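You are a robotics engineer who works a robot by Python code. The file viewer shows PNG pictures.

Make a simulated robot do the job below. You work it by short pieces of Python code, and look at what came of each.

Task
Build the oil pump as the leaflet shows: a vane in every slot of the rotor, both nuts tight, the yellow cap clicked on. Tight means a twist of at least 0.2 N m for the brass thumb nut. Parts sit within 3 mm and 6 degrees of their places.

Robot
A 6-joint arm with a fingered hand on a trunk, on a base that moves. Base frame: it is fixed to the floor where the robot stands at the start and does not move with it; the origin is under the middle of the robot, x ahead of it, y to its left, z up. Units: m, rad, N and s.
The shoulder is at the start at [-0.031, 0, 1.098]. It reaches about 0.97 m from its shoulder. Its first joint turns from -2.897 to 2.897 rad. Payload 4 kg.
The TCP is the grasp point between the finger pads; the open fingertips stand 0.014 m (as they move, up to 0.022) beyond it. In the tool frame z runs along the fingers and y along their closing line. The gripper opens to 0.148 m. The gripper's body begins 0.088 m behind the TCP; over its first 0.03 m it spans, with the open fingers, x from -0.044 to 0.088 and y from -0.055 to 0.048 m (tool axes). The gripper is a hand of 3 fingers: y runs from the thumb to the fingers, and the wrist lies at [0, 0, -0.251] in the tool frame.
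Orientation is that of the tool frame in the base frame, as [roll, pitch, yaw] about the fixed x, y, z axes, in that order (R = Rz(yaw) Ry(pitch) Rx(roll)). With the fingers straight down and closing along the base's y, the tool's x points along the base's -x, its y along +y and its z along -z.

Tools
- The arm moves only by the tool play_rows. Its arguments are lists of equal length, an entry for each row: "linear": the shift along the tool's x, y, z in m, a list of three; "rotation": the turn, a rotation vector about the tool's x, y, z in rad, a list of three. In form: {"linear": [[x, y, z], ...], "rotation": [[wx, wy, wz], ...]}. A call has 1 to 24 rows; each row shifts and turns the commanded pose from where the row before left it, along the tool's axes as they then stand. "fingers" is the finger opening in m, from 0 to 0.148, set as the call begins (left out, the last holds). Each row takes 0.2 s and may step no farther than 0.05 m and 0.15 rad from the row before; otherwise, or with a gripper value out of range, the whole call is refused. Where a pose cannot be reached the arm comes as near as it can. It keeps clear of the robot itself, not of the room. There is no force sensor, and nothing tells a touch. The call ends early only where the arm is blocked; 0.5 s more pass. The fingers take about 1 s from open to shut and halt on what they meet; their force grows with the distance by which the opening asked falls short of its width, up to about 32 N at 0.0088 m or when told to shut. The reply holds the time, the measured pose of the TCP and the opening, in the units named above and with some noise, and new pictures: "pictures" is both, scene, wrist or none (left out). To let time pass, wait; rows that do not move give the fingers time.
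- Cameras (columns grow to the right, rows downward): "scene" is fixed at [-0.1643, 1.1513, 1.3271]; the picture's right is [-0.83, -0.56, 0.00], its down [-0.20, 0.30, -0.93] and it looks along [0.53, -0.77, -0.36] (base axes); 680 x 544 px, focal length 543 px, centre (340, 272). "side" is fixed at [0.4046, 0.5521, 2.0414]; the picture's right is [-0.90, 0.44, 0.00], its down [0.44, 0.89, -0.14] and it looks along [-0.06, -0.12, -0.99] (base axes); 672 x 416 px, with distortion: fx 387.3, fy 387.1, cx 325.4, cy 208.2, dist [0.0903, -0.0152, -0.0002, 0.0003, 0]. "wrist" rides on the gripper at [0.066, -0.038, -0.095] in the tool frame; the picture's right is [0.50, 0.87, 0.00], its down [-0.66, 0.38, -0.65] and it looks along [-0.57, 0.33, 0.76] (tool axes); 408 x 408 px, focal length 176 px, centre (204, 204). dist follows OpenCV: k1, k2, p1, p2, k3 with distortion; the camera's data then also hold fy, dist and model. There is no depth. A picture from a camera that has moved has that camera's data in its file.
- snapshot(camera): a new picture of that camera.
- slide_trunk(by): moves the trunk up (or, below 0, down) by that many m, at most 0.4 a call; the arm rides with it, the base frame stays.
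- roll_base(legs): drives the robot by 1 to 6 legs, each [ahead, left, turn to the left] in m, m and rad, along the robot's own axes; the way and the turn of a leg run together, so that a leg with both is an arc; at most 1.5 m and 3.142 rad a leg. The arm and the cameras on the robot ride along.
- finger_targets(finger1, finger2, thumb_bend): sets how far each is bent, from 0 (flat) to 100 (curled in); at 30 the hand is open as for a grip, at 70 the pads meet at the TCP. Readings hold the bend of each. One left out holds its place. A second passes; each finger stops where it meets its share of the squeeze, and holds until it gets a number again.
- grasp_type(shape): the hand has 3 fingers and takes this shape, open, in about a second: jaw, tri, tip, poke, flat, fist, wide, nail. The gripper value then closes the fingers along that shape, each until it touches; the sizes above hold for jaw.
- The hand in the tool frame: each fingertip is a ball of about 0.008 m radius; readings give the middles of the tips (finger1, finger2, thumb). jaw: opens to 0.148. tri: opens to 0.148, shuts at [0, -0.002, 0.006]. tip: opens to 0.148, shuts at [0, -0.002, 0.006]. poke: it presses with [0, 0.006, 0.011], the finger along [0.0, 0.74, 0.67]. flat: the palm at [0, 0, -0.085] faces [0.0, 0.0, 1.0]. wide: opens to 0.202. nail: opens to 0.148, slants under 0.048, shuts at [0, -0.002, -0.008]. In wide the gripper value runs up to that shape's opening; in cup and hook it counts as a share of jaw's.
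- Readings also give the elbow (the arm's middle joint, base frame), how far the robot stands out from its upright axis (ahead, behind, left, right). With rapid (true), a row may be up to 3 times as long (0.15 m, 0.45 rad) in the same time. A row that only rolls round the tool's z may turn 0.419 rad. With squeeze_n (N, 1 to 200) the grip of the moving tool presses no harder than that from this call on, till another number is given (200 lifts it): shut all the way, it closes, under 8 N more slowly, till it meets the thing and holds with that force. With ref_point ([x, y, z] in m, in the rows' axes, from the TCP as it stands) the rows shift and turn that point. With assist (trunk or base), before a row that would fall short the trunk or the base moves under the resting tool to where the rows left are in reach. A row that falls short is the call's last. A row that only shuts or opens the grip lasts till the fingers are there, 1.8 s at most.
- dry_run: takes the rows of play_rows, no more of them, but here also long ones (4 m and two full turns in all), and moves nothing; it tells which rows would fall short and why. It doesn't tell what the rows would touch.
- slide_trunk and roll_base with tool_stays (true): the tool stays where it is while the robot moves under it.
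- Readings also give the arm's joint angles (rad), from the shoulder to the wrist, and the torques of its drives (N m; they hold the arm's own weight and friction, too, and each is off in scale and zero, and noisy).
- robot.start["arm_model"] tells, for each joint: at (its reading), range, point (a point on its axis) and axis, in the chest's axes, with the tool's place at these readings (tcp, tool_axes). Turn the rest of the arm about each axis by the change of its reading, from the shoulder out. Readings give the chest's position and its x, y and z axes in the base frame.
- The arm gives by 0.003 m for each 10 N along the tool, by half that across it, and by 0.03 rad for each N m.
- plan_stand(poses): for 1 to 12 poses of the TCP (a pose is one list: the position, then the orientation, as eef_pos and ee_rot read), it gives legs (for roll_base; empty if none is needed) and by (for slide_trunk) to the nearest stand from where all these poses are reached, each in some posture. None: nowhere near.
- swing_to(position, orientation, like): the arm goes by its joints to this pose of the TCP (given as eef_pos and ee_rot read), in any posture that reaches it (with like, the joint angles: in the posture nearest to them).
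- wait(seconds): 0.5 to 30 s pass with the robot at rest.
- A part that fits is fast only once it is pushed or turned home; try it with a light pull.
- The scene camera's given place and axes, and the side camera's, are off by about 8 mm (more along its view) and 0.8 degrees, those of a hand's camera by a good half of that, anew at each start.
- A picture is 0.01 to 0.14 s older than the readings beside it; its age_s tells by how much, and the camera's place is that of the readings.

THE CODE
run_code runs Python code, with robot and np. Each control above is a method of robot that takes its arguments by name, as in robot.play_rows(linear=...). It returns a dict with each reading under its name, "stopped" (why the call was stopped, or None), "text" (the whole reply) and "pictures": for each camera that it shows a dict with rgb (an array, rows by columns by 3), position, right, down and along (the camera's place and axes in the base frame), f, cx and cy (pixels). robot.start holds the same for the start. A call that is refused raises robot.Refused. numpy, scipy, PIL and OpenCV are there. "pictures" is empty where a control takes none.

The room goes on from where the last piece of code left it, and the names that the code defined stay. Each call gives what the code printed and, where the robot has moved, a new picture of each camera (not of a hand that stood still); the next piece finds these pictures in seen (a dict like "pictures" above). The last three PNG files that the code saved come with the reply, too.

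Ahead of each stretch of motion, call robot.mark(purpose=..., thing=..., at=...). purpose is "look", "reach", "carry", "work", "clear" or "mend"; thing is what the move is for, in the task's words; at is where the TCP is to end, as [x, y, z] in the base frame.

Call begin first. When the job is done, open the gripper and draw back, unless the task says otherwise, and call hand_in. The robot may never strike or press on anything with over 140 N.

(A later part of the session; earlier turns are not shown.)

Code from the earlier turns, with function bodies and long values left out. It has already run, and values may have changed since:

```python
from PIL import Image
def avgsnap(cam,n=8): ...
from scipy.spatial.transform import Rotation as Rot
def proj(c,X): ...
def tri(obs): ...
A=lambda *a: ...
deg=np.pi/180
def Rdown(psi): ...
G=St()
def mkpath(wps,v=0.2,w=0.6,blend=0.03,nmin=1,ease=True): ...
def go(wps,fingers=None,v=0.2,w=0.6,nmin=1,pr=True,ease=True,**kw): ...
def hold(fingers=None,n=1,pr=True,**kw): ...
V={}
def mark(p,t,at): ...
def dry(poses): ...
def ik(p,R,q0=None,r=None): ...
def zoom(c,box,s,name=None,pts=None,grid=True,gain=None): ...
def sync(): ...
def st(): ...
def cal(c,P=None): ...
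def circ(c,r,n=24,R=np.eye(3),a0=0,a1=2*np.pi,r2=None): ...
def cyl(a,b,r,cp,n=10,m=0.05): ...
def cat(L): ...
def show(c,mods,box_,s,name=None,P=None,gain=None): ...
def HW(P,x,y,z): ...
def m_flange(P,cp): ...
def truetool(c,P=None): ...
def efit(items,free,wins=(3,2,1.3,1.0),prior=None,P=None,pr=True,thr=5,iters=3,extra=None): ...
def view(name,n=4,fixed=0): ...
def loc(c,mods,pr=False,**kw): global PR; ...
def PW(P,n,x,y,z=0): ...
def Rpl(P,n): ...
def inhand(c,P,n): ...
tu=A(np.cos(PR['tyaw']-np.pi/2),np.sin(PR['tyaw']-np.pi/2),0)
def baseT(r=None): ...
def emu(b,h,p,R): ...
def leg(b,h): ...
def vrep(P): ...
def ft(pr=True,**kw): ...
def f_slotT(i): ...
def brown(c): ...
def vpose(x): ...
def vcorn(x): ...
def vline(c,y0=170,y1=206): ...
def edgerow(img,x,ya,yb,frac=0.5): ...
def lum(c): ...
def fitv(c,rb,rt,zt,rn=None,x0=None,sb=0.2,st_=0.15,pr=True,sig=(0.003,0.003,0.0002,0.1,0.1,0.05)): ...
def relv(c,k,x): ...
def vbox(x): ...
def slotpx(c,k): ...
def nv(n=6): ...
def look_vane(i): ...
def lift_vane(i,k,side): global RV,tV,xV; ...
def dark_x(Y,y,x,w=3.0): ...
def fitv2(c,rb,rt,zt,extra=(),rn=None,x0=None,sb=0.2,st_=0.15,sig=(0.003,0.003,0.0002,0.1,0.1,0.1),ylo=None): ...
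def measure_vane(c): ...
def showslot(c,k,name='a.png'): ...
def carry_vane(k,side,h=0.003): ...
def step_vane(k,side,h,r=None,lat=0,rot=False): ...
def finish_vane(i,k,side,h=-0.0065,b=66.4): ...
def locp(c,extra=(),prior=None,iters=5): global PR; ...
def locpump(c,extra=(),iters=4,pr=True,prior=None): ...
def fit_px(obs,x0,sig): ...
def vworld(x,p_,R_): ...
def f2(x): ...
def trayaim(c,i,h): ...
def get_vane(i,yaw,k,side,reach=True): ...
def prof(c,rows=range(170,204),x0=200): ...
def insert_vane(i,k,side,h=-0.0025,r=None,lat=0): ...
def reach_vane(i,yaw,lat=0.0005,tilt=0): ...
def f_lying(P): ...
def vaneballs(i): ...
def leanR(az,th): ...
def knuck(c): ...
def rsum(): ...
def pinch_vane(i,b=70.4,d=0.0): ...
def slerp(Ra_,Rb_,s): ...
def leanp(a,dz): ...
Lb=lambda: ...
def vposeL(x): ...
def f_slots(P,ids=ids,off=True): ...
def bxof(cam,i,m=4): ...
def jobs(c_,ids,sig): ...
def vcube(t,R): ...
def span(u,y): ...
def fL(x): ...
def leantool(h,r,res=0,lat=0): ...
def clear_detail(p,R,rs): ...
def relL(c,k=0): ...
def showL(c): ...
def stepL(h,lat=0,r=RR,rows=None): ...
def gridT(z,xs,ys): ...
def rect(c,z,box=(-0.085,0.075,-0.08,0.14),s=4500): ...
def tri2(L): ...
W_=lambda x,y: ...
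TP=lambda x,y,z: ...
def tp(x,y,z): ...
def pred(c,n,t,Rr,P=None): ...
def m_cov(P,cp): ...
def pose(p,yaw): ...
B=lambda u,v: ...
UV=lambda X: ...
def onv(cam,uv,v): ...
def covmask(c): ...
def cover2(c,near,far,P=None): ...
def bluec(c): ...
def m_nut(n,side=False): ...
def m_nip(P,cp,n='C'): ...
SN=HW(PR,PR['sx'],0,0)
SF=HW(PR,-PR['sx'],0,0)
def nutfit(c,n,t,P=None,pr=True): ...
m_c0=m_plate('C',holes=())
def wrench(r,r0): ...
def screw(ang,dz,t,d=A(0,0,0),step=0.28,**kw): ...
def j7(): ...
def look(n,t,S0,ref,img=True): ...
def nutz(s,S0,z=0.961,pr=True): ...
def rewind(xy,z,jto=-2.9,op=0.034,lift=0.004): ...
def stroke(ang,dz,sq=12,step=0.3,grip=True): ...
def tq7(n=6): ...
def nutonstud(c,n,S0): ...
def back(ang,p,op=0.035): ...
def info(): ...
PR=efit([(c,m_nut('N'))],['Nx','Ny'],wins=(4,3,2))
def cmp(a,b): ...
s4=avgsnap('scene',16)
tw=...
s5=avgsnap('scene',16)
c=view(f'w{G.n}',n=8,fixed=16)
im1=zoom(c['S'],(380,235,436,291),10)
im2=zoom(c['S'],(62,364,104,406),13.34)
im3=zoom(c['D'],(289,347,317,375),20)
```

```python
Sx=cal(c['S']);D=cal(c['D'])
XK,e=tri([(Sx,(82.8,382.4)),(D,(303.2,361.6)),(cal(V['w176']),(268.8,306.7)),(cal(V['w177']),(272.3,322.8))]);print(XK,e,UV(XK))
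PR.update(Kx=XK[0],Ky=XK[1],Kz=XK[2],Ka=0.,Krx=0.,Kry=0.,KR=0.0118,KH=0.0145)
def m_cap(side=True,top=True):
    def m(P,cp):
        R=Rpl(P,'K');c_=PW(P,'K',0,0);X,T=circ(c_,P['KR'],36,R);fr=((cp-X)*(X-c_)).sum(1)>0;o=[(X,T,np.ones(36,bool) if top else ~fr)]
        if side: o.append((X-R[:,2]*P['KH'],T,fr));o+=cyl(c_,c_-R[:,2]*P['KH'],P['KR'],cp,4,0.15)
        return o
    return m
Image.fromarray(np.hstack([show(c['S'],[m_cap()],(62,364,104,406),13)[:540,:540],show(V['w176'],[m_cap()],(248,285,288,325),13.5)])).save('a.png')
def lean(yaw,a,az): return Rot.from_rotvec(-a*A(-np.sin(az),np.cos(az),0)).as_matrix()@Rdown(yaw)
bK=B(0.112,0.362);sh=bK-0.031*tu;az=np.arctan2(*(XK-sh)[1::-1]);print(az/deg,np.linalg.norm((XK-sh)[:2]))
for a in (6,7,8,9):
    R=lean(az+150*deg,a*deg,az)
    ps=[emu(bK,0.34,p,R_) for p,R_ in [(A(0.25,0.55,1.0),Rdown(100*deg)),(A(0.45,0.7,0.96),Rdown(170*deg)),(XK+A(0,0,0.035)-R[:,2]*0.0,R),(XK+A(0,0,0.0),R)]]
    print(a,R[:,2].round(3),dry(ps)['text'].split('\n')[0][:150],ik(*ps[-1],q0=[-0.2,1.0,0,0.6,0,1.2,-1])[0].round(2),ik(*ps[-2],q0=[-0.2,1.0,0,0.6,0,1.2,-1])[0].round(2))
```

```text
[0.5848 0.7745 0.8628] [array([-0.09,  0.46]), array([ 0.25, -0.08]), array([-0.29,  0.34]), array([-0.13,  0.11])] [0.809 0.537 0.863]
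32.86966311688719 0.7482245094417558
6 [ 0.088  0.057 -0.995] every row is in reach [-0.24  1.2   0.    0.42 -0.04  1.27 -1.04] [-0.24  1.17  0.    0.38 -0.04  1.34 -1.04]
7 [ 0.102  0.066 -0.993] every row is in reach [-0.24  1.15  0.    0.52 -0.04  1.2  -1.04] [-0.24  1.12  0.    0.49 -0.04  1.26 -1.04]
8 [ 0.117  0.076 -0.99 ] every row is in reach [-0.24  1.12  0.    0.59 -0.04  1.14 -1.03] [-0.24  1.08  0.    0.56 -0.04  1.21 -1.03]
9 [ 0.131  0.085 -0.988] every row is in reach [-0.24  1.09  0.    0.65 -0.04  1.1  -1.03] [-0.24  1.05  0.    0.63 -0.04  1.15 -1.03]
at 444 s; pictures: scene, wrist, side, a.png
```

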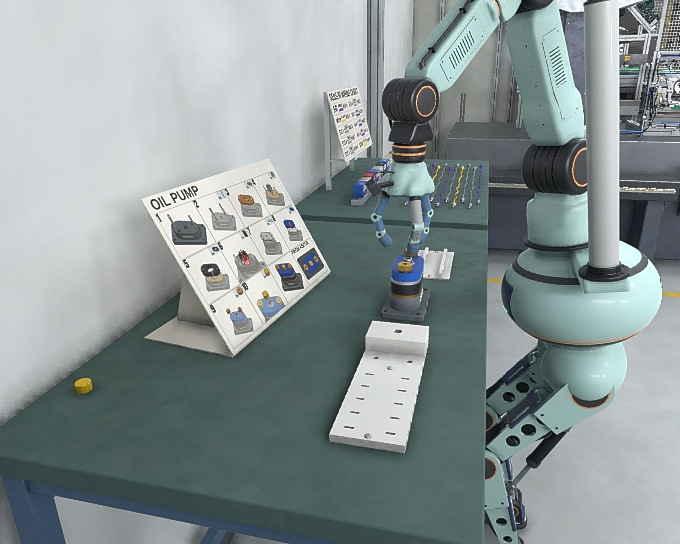

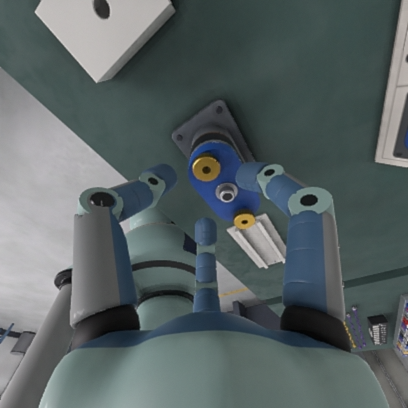

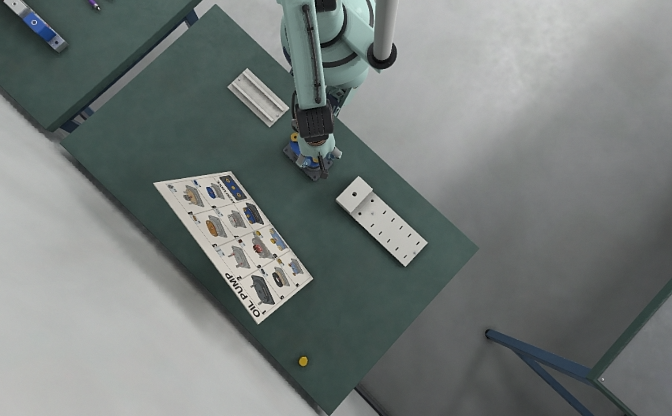

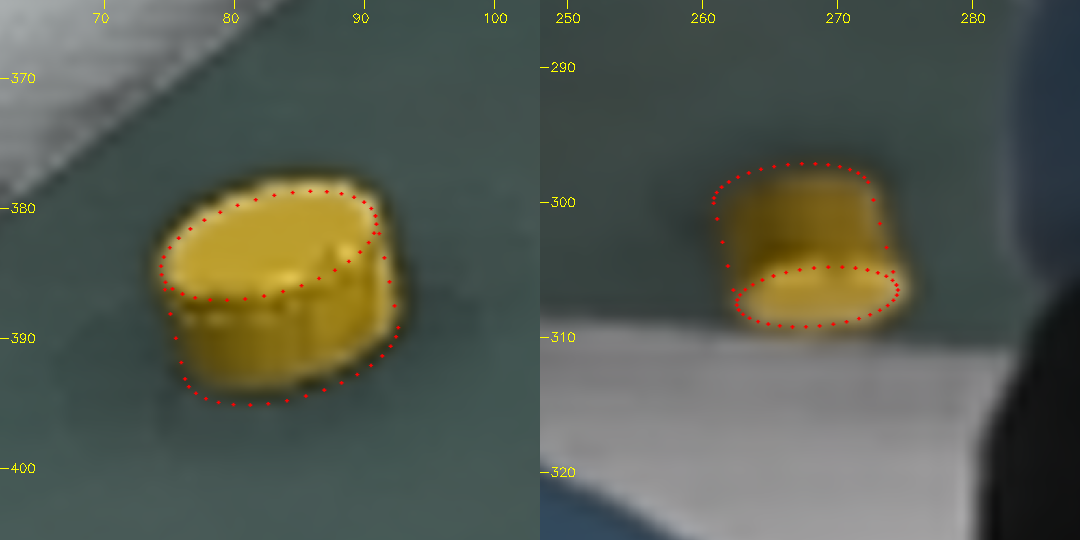

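```python
PR.update(KR=0.0122,KH=0.013,Kz=0.8635)
L=leg(bK,0.34);print(L)
mark('reach','yellow cap',A(XK[0],XK[1],0.866))
r=robot.roll_base(legs=[L]);G.r=r;print(r['text']);sync()
b0,h0=baseT();print(UV(b0),UV(G.p))
```

```text
[0.013481536405177519, 0.4941488238188474, 0.0]
clock: 448.8
eef_pos: [0.1357, 0.7418, 1.0034]
ee_rot: [-3.14, -0.001, 0.803]
opening: 0.0517
shape: jaw
bend: [56.0, 56.0, 56.0]
fingertips: [[0.0304, 0.0174, 0.0064], [-0.0299, 0.017, 0.0062], [0.0004, -0.0353, 0.0061]]
joint angles: [-0.838, 0.14, 0.0, 2.037, -0.148, 0.866, 2.039]
joint torques: [-1.53, -11.07, 0.57, -4.98, -0.05, -0.37, -0.19]
elbow: [0.0433, 0.4684, 1.4497]
trunk travel left (down, up): [-0.25, 0.067]
robot x, y, heading: [-0.0117, 0.3758, 0.344]
stands out: [0.333, 0.293, 0.386, 0.26]
chest position: [-0.0689, 0.3555, 1.103]
chest axes: [[0.9308, 0.3314, -0.1543], [-0.3354, 0.9421, 0.0004], [0.1455, 0.0514, 0.988]]
[0.114 0.358 0.   ] [0.374 0.654 1.004]
at 449 s; pictures: scene, wrist, side
```

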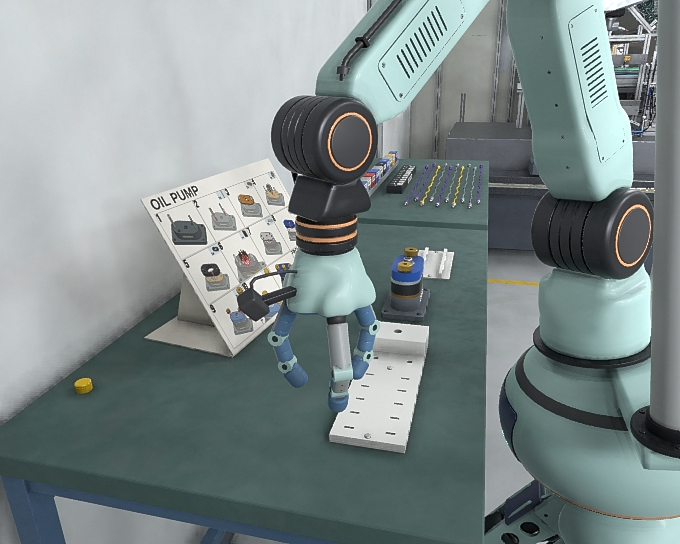

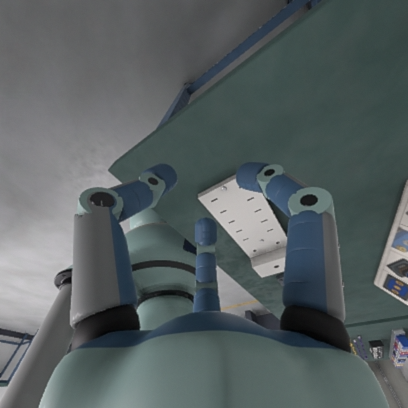

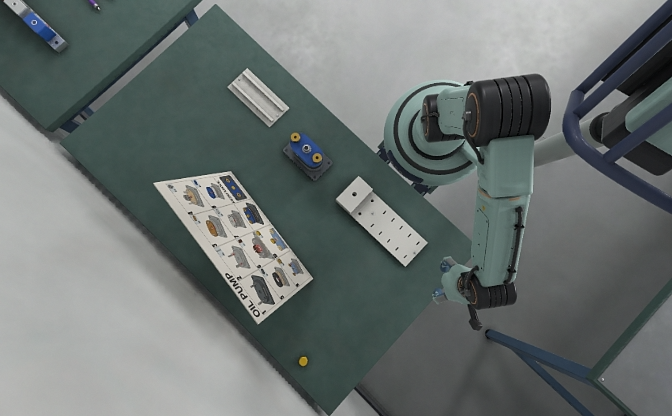

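```python
RK=lean(az+150*deg,7*deg,az);pg=A(XK[0],XK[1],0.8635)-RK[:,2]*0.034
wps=[(A(0.36,0.77,0.985),Rdown(130*deg)),(pg+A(-0.03,-0.003,0.025),slerp(Rdown(175*deg),RK,0.9)),(pg,RK,0.08)]
print(dry(mkpath(wps)+[(pg+RK[:,2]*0.033,RK)])['text'])
go(wps,v=0.2,w=0.68,fingers=0.046);st()
c=nv(8)
def yel(c):
    o=dict(c);b=np.clip((c['f32'][...,0]-c['f32'][...,2]+10)*1.5,0,255);o['f32']=np.repeat(b[...,None],3,2);return o
P=efit([(yel(c),m_cap(top=False))],['Kx','Ky'],wins=(4,3,2))
P=efit([(yel(c),m_cap(top=False))],['Kx','Ky','KR','KH'],P=P,wins=(2,1.3,1));t,Rr=inhand(c,P,'K')
show(c,[m_cap()],None,14,'a.png',P=P);
```

```text
every row is in reach
fingertips at the last pose, as now bent (base frame): [[0.554, 0.791, 0.857], [0.613, 0.793, 0.863], [0.586, 0.741, 0.857]]
t=453.7 pos=[0.58   0.7746 0.8971] yaw=-177.39 meas-cmd(mm)=[-1.33  2.39 -0.15] rot(deg)=[-0.11  0.27 -0.08] open=0.0451 j=[-0.243, 1.098, 0.0, 0.532, -0.038, 1.244, -1.03] stop=None
  cam-tool [0.5809 0.7726 0.8977] yaw -177.39 tilt [5.64 3.7 ] true-cmd mm [-0.44  0.4   0.48] deg [-0.08  0.23 -0.08] tips [[0.0269, 0.0158, 0.0063], [-0.0266, 0.0164, 0.0058], [-0.0001, -0.0313, 0.0062]] tq [-1.11, -24.75, 0.66, -6.43, -0.21, -0.42, -0.16]
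Kx=0.58447(0.08) Ky=0.77388(0.08)
rms [(44, 0.39)]
Kx=0.58436(0.13) Ky=0.77379(0.10) KR=0.01185(0.08) KH=0.01294(0.39)
rms [(44, 0.15)]
in hand mm [-0.02 -1.04 34.41] rot deg [  -8.88    5.52 -176.91]
at 454 s; pictures: scene, wrist, side, a.png
```

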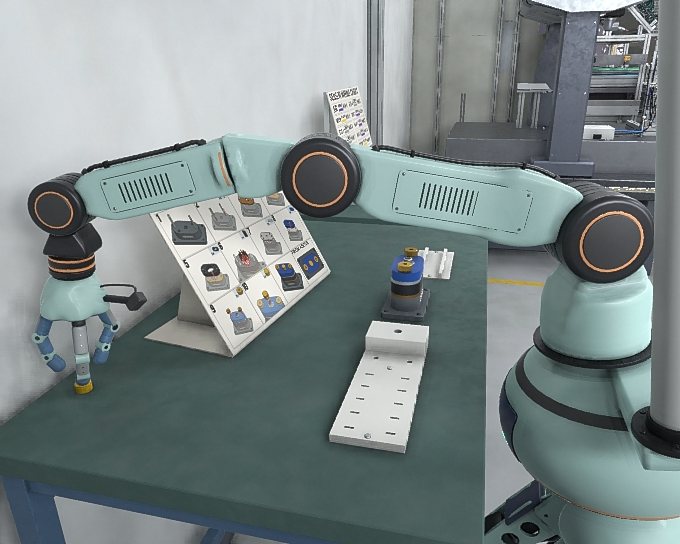

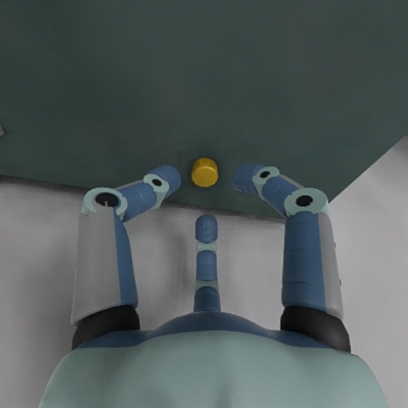

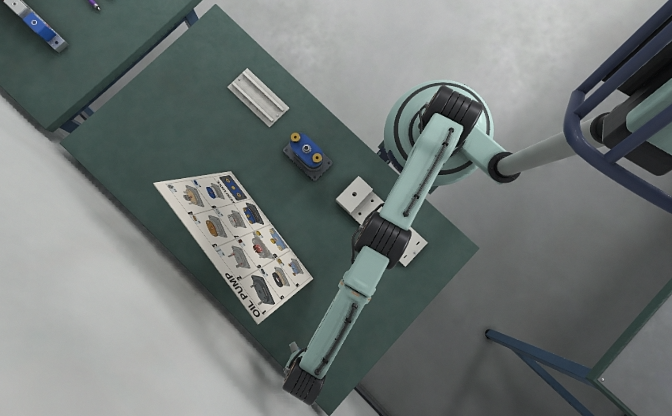

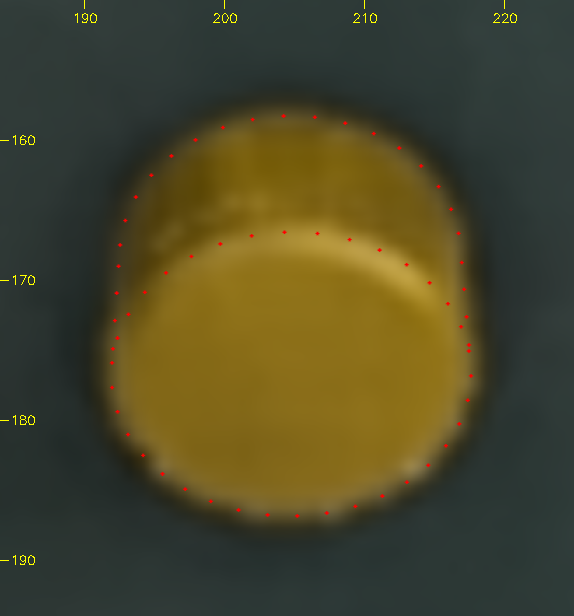

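```python
PR.update({k:P[k] for k in ('Kx','Ky','KR','KH')})
p=G.p+G.R@(t-A(-0.0003,0.0002,0.0026))
go([(p,None)],v=0.05,fingers=0.038);st()
hold(fingers=0.0,squeeze_n=8,n=2);st()
c=nv(8)
P=efit([(yel(c),m_cap(top=False))],['Kx','Ky'],wins=(4,3,2,1.3,1));t,Rr=inhand(c,P,'K')
show(c,[m_cap()],(165,155,245,235),11,'a.png',P=P);
s=avgsnap('scene',12);zoom(s,(50,345,120,410),13,'b.png');
```

```text
t=455.0 pos=[0.5829 0.7737 0.867 ] yaw=-177.27 meas-cmd(mm)=[-1.48  0.63  1.43] rot(deg)=[-0.05  0.21  0.04] open=0.0392 j=[-0.241, 1.155, 0.0, 0.501, -0.038, 1.216, -1.031] stop=None
  cam-tool [0.5829 0.773  0.8671] yaw -177.37 tilt [5.65 3.6 ] true-cmd mm [-1.49 -0.1   1.49] deg [-0.18  0.22 -0.07] tips [[0.0231, 0.014, 0.0058], [-0.0232, 0.0141, 0.0064], [-0.0004, -0.0266, 0.0057]] tq [-0.88, -23.41, 0.64, -5.58, -0.23, -0.33, -0.15]
t=455.9 pos=[0.5829 0.7735 0.8669] yaw=-177.39 meas-cmd(mm)=[-1.48  0.43  1.33] rot(deg)=[-0.22  0.2  -0.09] open=0.0203 j=[-0.241, 1.155, 0.0, 0.503, -0.038, 1.216, -1.031] stop=None
  cam-tool [0.5829 0.7728 0.8669] yaw -177.38 tilt [5.66 3.56] true-cmd mm [-1.46 -0.27  1.37] deg [-0.22  0.21 -0.08] tips [[0.0166, 0.0096, 0.0066], [-0.0146, 0.0087, 0.0067], [-0.0002, -0.0188, 0.0064]] tq [-1.27, -23.34, 0.59, -5.66, -0.14, -0.32, -0.18]
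Kx=0.58344(0.10) Ky=0.77261(0.10)
rms [(20, 0.15)]
in hand mm [-0.16 -0.4   3.45] rot deg [  -8.9     5.3  -176.91]
at 456 s; pictures: scene, wrist, side, a.png, b.png
```

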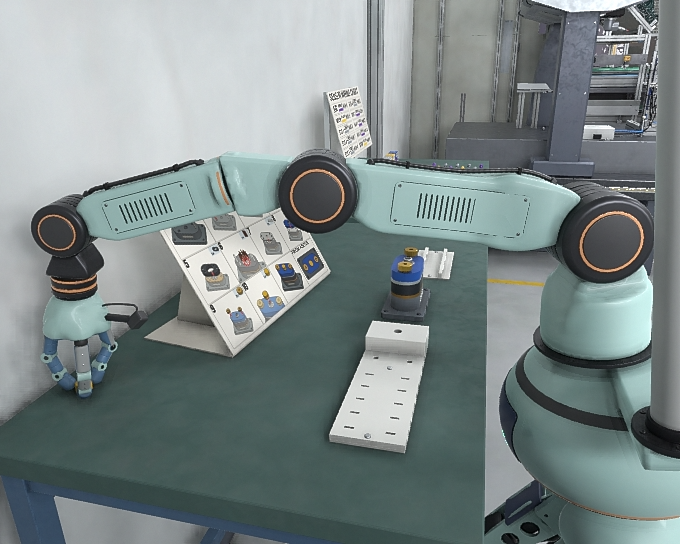

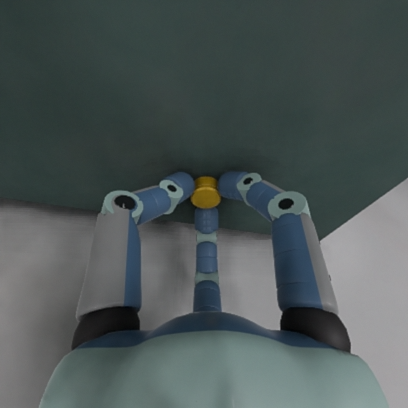

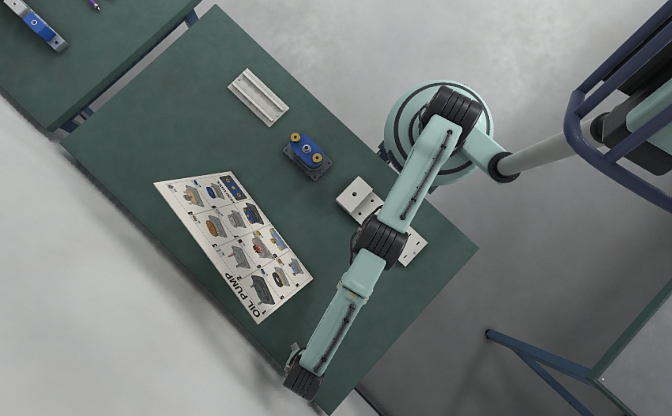

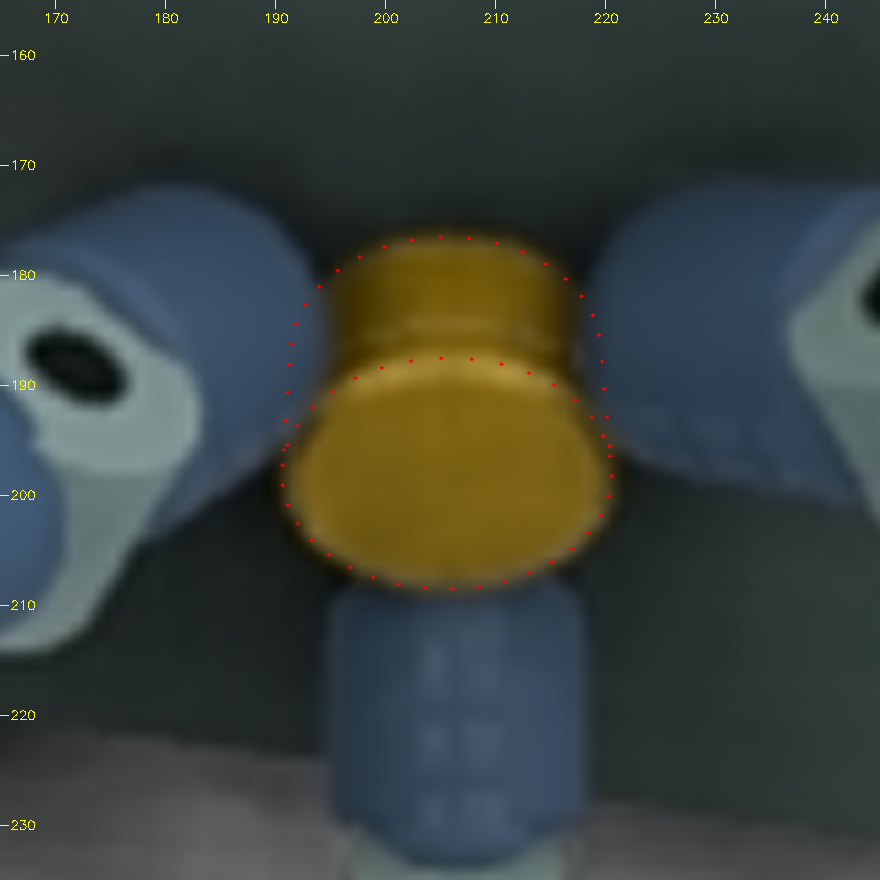

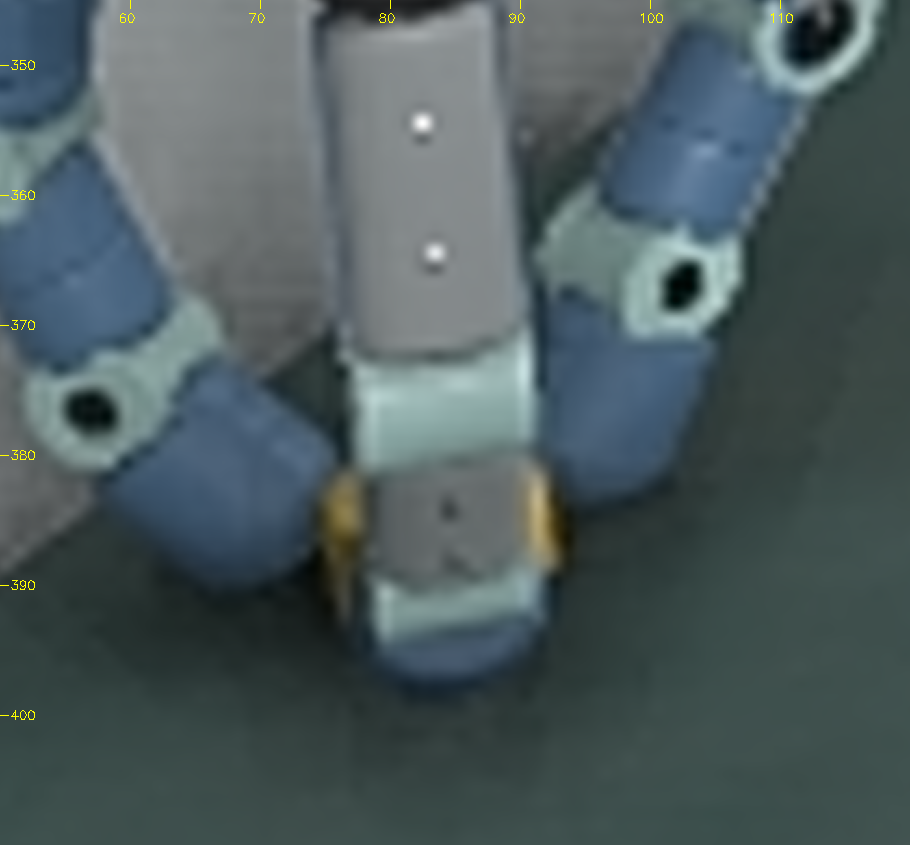

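```python
PR.update({k:P[k] for k in ('Kx','Ky')})
mark('carry','yellow cap',HW(PR,0,0,0.96))
go([(G.p+A(-0.003,-0.002,0.014),None,0.04),(G.p+A(-0.03,-0.012,0.03),None)],v=0.1);st()
c=nv(8)
def capfit(c,t,Rr,pr=True):
    P=pred(c,'K',t,Rr);cy=yel(c)
    P=efit([(cy,m_cap(top=False))],['Kx','Ky'],P=P,wins=(3,2),pr=False)
    P=efit([(cy,m_cap(top=False)),(c,m_cap(side=False))],['Kx','Ky','Kz','Krx','Kry'],P=P,wins=(1.5,1),prior={'Kz':(P['Kz'],0.0006),'Krx':(P['Krx'],0.03),'Kry':(P['Kry'],0.03)},pr=pr)
    p_,R_=truetool(c,P);t=R_.T@(PW(P,'K',0,0)-p_);Rr=R_.T@Rpl(P,'K');print('cap in hand',(t*1000).round(2),'axis',(-Rr[:,2]).round(3));return P,t,Rr
print((-Rr[:,2]).round(3))
P,t2,Rr2=capfit(c,t,Rr)
show(c,[m_cap()],(165,155,245,235),11,'a.png',P=P);
s=avgsnap('scene',12);u=proj(cal(s),G.p)[0];zoom(s,(u[0]-35,u[1]-30,u[0]+35,u[1]+30),13,'b.png');
```

```text
t=457.3 pos=[0.5528 0.7612 0.8959] yaw=-177.33 meas-cmd(mm)=[-1.58  0.13  0.33] rot(deg)=[ 0.01  0.21 -0.01] open=0.0219 j=[-0.251, 0.939, 0.0, 0.864, -0.045, 1.07, -1.012] stop=None
  cam-tool [0.5535 0.7602 0.8955] yaw -177.29 tilt [5.67 3.64] true-cmd mm [-0.91 -0.85 -0.05] deg [-0.16  0.19  0.01] tips [[0.0148, 0.0088, 0.0041], [-0.0133, 0.0074, 0.0061], [0.0002, -0.0191, 0.0048]] tq [-1.32, -22.94, 0.68, -6.39, -0.14, -0.32, -0.19]
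[ 0.102 -0.057  0.993]
Kx=0.55373(0.27) Ky=0.75964(0.21) Kz=0.89219(0.34) Krx=0.02160(14.34) Kry=-0.04873(11.30)
rms [(18, 0.14), (18, 0.18)]
cap in hand [ 0.1  -0.78  3.29] axis [ 0.053 -0.039  0.998]
at 457 s; pictures: scene, wrist, side, a.png, b.png
```

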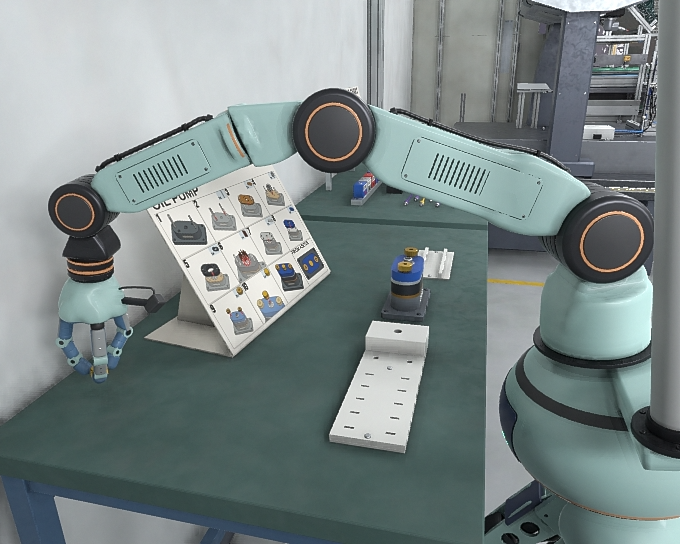

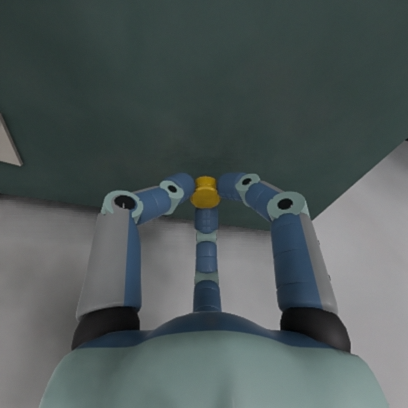

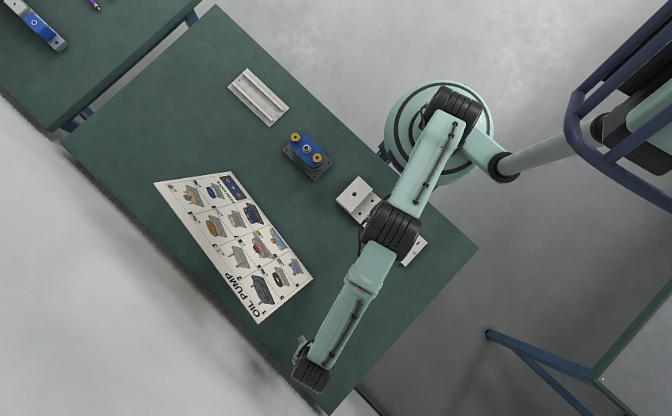

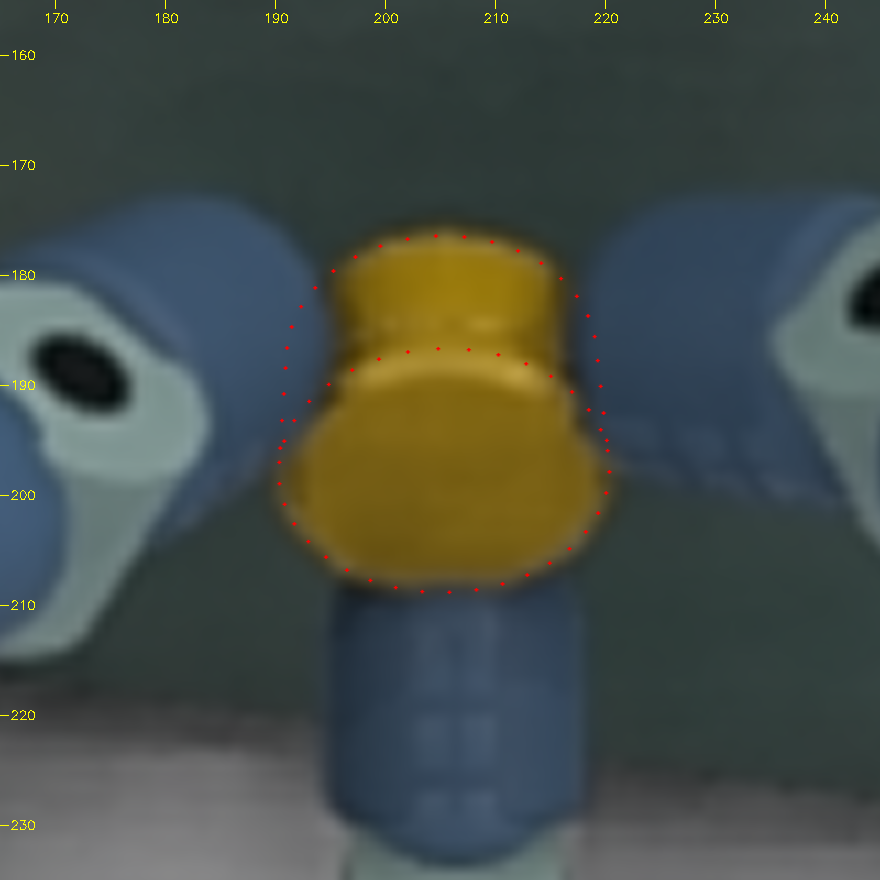

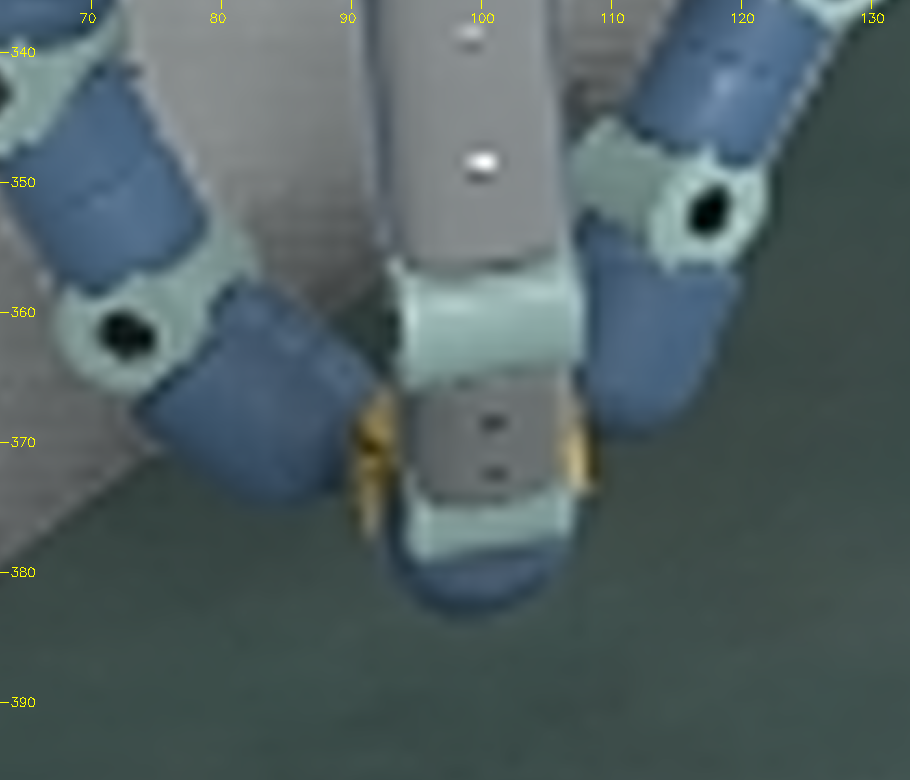

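```python
t,Rr=t2,Rr2
def captool(top,yaw,t,Rr):
    a=-Rr[:,2];R0=Rdown(yaw);v=R0@a;dn=A(0,0,-1);ax=np.cross(v,dn);R=Rot.from_rotvec(ax/np.linalg.norm(ax)*np.arcsin(np.linalg.norm(ax))).as_matrix()@R0
    return np.array(top)-R@t,R
pg,Rg=captool(HW(PR,0,0,0.979),169.4*deg,t,Rr);print(pg,Rg[:,2])
R0=G.R.copy()
wps=[(A(0.37,0.67,0.965),slerp(R0,Rg,0.4)),(A(0.305,0.36,1.0),slerp(R0,Rg,0.9)),(pg+A(0,0.012,0.012),Rg),(pg,Rg,0.05)]
go(wps,v=0.2);st();ref=G.r
c=nv(8);covmask(c);loc(c,[m_flange,m_c0])
P,t2,Rr2=capfit(c,t,Rr);print('cap-nipple',((PW(P,'K',0,0,-0.013)-HW(PR,0,0,0))*1000).round(2))
show(c,[m_cap(),m_flange,m_c0,m_nip],(110,90,310,290),5,'a.png',P=P);
s=avgsnap('scene',12);zoom(s,(380,220,436,280),15,'b.png',pts=proj(cal(s),cat(m_cap()(P,cal(s)['position']))[0]));
```

```text
[0.303  0.2318 0.9823] [ 0.0589  0.0291 -0.9978]
t=461.8 pos=[0.3018 0.2306 0.9842] yaw=169.54 meas-cmd(mm)=[-1.17 -1.24  1.88] rot(deg)=[-0.03 -0.19  0.2 ] open=0.022 j=[0.796, 0.044, 0.0, 2.243, 0.25, 0.716, -2.023] stop=None
  cam-tool [0.3025 0.2307 0.9845] yaw 169.56 tilt [3.6  1.61] true-cmd mm [-0.5  -1.15  2.13] deg [-0.06 -0.24  0.22] tips [[0.0153, 0.008, 0.005], [-0.0133, 0.0074, 0.0061], [0.0002, -0.0191, 0.0048]] tq [0.27, -8.94, 0.82, -4.97, -0.2, -0.21, -0.13]
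w190 [0.3024 0.2308 0.9845] cam [ 0.04 -0.12 -0.04] eef [-0.64 -0.21 -0.29] cmd [ 0.53  1.03 -2.17] tilt [3.61 1.62] yaw 169.56
Kx=0.30243(0.33) Ky=0.22985(0.20) Kz=0.98145(0.40) Krx=-0.00380(18.91) Kry=0.01297(11.07)
rms [(13, 0.18), (12, 0.15)]
cap in hand [ 0.   -1.06  3.01] axis [ 0.069 -0.045  0.997]
cap-nipple [ -0.66  -1.39 968.45]
at 462 s; pictures: scene, wrist, side, a.png, b.png
```

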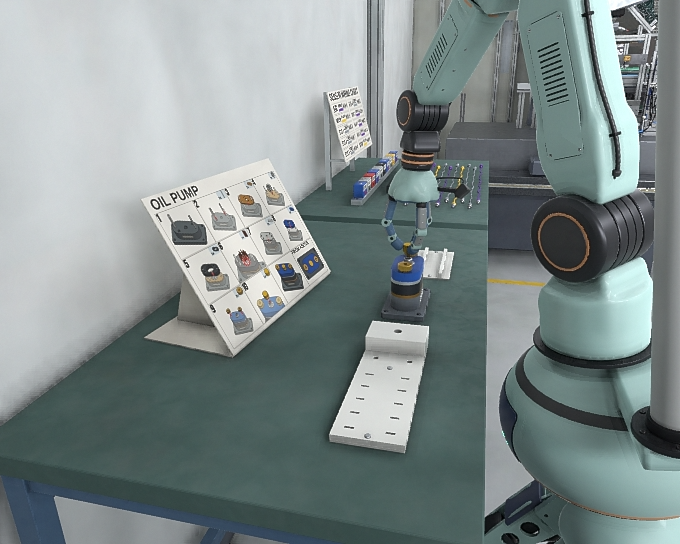

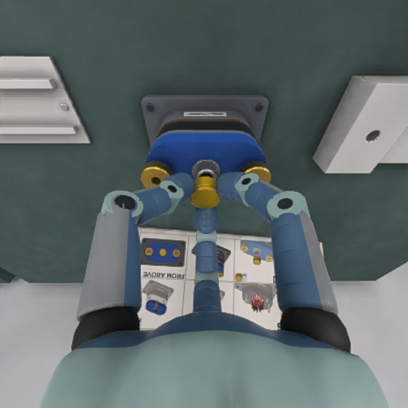

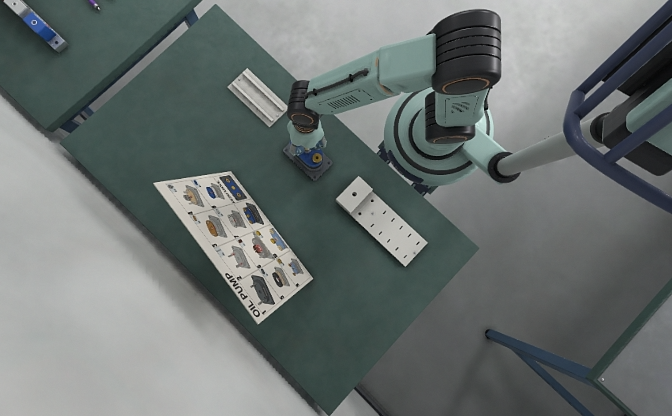

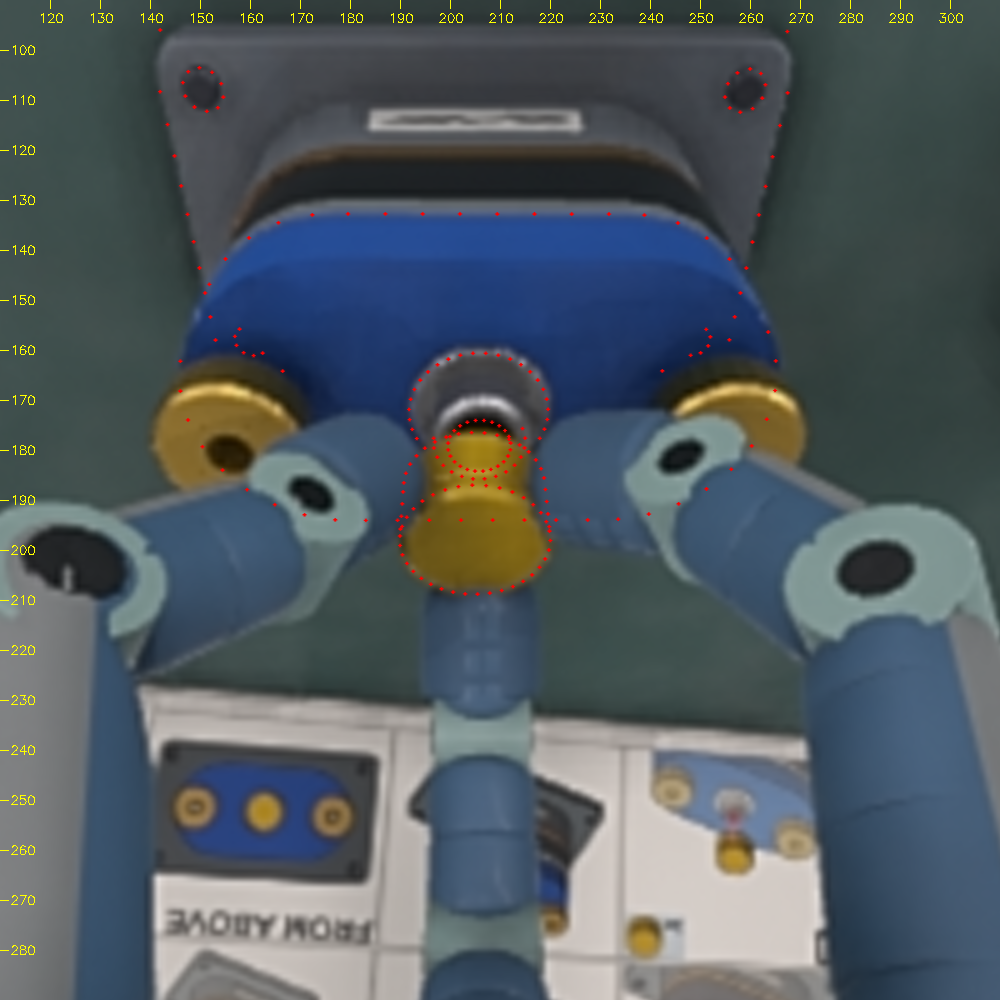

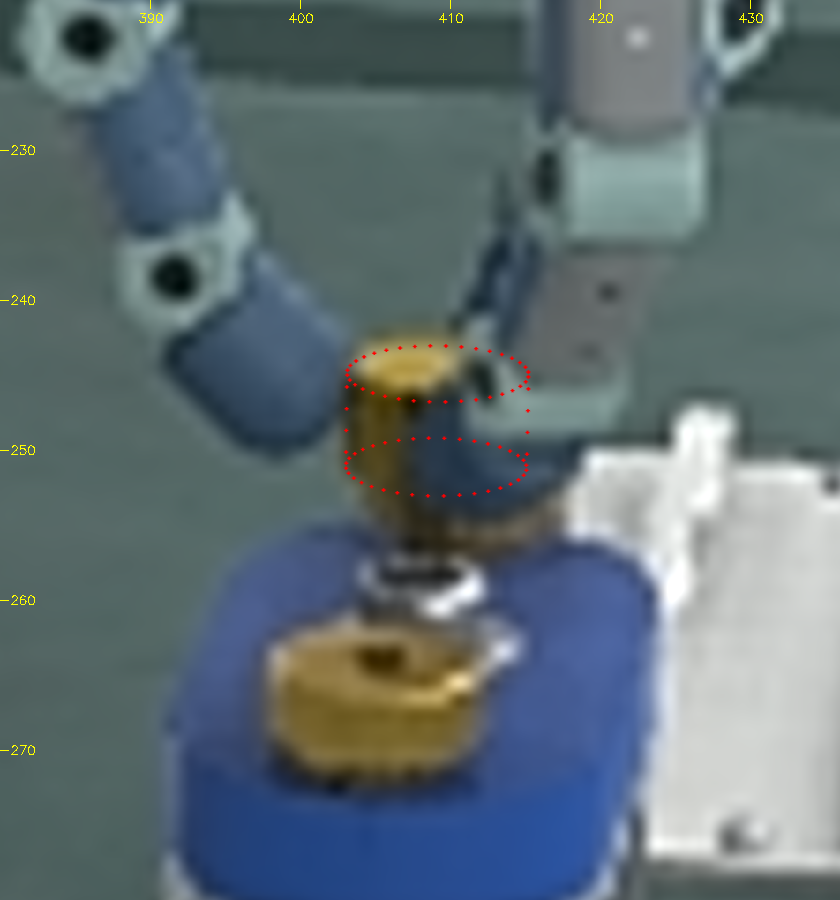

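```python
t,Rr=(t+t2)/2,Rr2
pb=PW(P,'K',0,0,-0.013);d=HW(PR,0,0,0)-pb;d[2]=0;zt=P['Kz']
p1=G.p+d*0.9+A(0,0,0.9715-zt);p2=G.p+d*0.9+A(0,0,0.9610-zt)
go([(p1,None,0.025),(p2,None,0.012)]);st();print(wrench(G.r,ref))
c=nv(8);covmask(c);loc(c,[m_flange,m_c0])
P,t2,Rr2=capfit(c,t,Rr);print('cap-nipple',((PW(P,'K',0,0,-0.013)-HW(PR,0,0,0))*1000).round(2))
show(c,[m_cap(),m_c0],(145,135,265,245),8,'a.png',P=P);
s=avgsnap('scene',12);zoom(s,(380,230,436,280),15,'b.png',pts=proj(cal(s),cat(m_cap()(P,cal(s)['position']))[0]));
```

```text
t=463.9 pos=[0.3037 0.2327 0.963 ] yaw=169.54 meas-cmd(mm)=[ 0.14 -0.39  1.12] rot(deg)=[-0.14 -0.17  0.19] open=0.0214 j=[0.785, 0.086, 0.0, 2.264, 0.267, 0.653, -2.035] stop=None
  cam-tool [0.3038 0.232  0.9633] yaw 169.66 tilt [3.56 1.61] true-cmd mm [ 0.2  -1.08  1.42] deg [-0.08 -0.2   0.32] tips [[0.0149, 0.0076, 0.0049], [-0.0133, 0.0068, 0.0045], [-0.0005, -0.0169, 0.0048]] tq [0.65, -9.36, 0.62, -4.41, -0.11, -0.44, -0.16]
(array([-0.9,  0.2,  1.8]), np.float64(-0.03))
w191 [0.3039 0.2321 0.9638] cam [-0.14 -0.13 -0.49] eef [-0.21  0.56 -0.78] cmd [-0.34  0.95 -1.91] tilt [3.57 1.62] yaw 169.65
Kx=0.30435(0.35) Ky=0.23185(0.24) Kz=0.96066(0.43) Krx=-0.01723(23.54) Kry=0.02394(14.22)
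rms [(10, 0.1), (8, 0.34)]
cap in hand [-0.31 -0.33  3.14] axis [ 0.077 -0.06   0.995]
cap-nipple [  1.11   0.44 947.66]
at 464 s; pictures: scene, wrist, side, a.png, b.png
```

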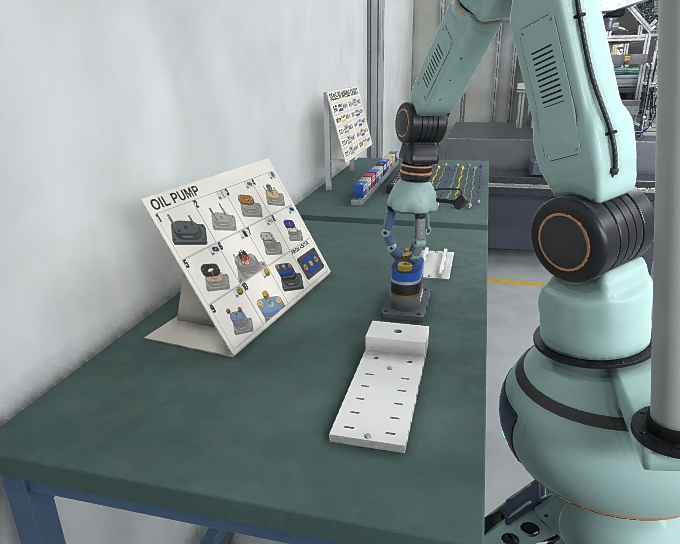

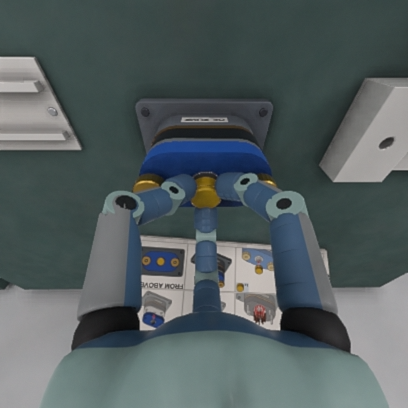

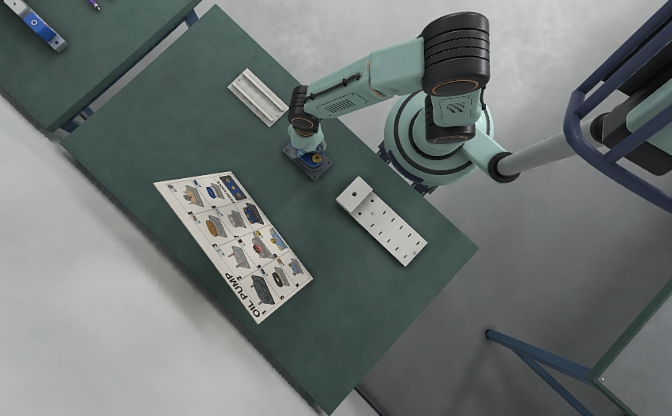

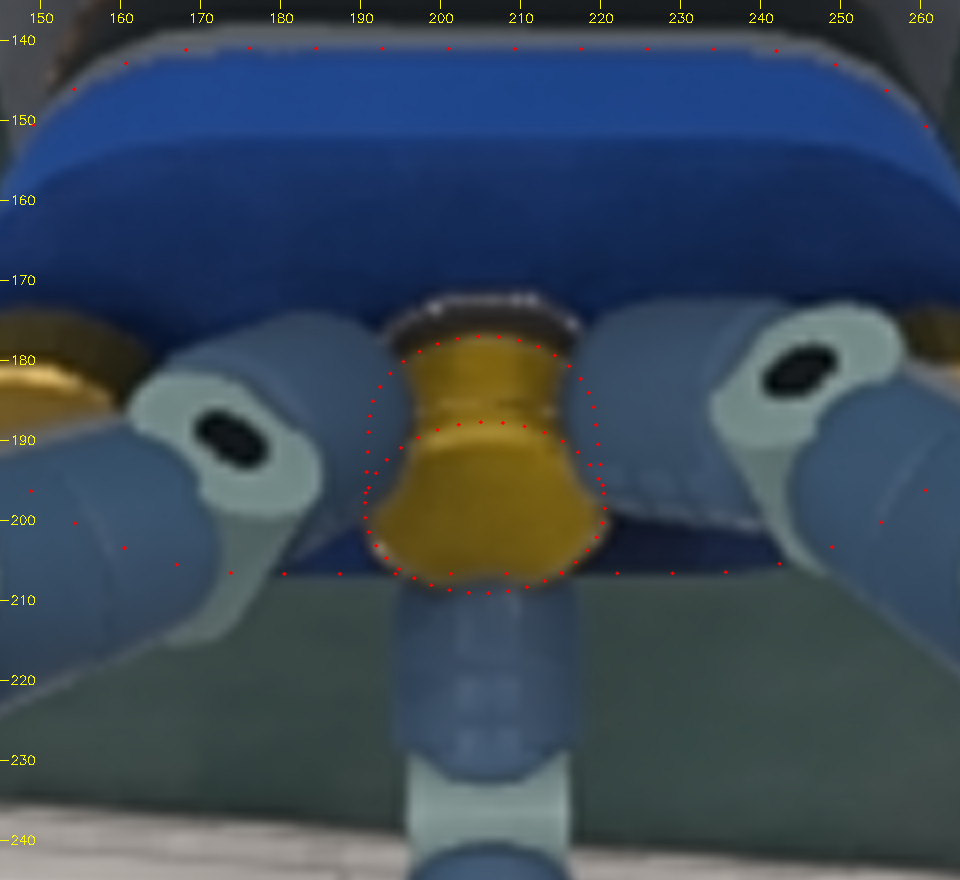

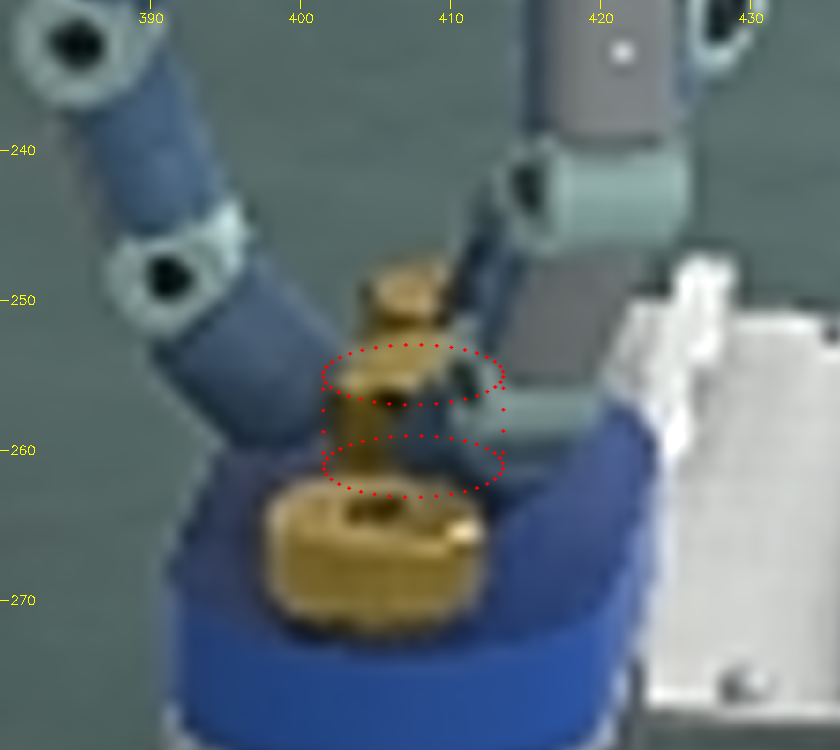

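```python
mark('work','yellow cap',HW(PR,0,0,0.96))
def capcheck():
    global P
    c=nv(8);covmask(c);loc(c,[m_flange,m_c0])
    P=dict(PR);P.update(Kx=PR['hx'],Ky=PR['hy'],Kz=G.kz,Krx=0.,Kry=0.)
    P=efit([(yel(c),m_cap(top=False))],['Kx','Ky','Kz'],P=P,wins=(3,2,1.2),prior={'Kx':(PR['hx'],0.0003),'Ky':(PR['hy'],0.0003)});G.kz=P['Kz']
    show(c,[m_cap(),m_c0],(145,135,265,245),8,'a.png',P=P);return c
G.kz=0.961
go([(G.p+A(-0.0003,0,-0.0035),None)],v=0.008);st();print(wrench(G.r,ref))
c=capcheck()
s1=avgsnap('scene',12);Image.fromarray(np.hstack([zoom(x,(392,240,424,272),16) for x in (s,s1)])).save('b.png')
```

```text
t=464.9 pos=[0.3031 0.2337 0.9607] yaw=169.54 meas-cmd(mm)=[-0.16  0.61  2.32] rot(deg)=[-0.14 -0.17  0.19] open=0.0209 j=[0.785, 0.091, 0.0, 2.267, 0.271, 0.646, -2.039] stop=None
  cam-tool [0.3031 0.2314 0.9599] yaw 169.54 tilt [3.66 1.53] true-cmd mm [-0.19 -1.66  1.52] deg [-0.15 -0.3   0.2 ] tips [[0.0139, 0.0085, 0.0054], [-0.0133, 0.0068, 0.0045], [-0.0005, -0.0169, 0.0048]] tq [0.79, -8.41, 0.67, -3.57, -0.04, -0.42, -0.18]
(array([-1.2, -0.1,  4.7]), np.float64(-0.05))
w192 [0.3033 0.2322 0.9612] cam [-0.21 -0.76 -1.3 ] eef [-0.19  1.51 -0.5 ] cmd [-0.03  0.9  -2.82] tilt [3.67 1.54] yaw 169.54
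Kx=0.30285(0.27) Ky=0.23132(0.17) Kz=0.95909(0.36)
rms [(9, 0.14)]
at 465 s; pictures: scene, wrist, side, a.png, b.png
```

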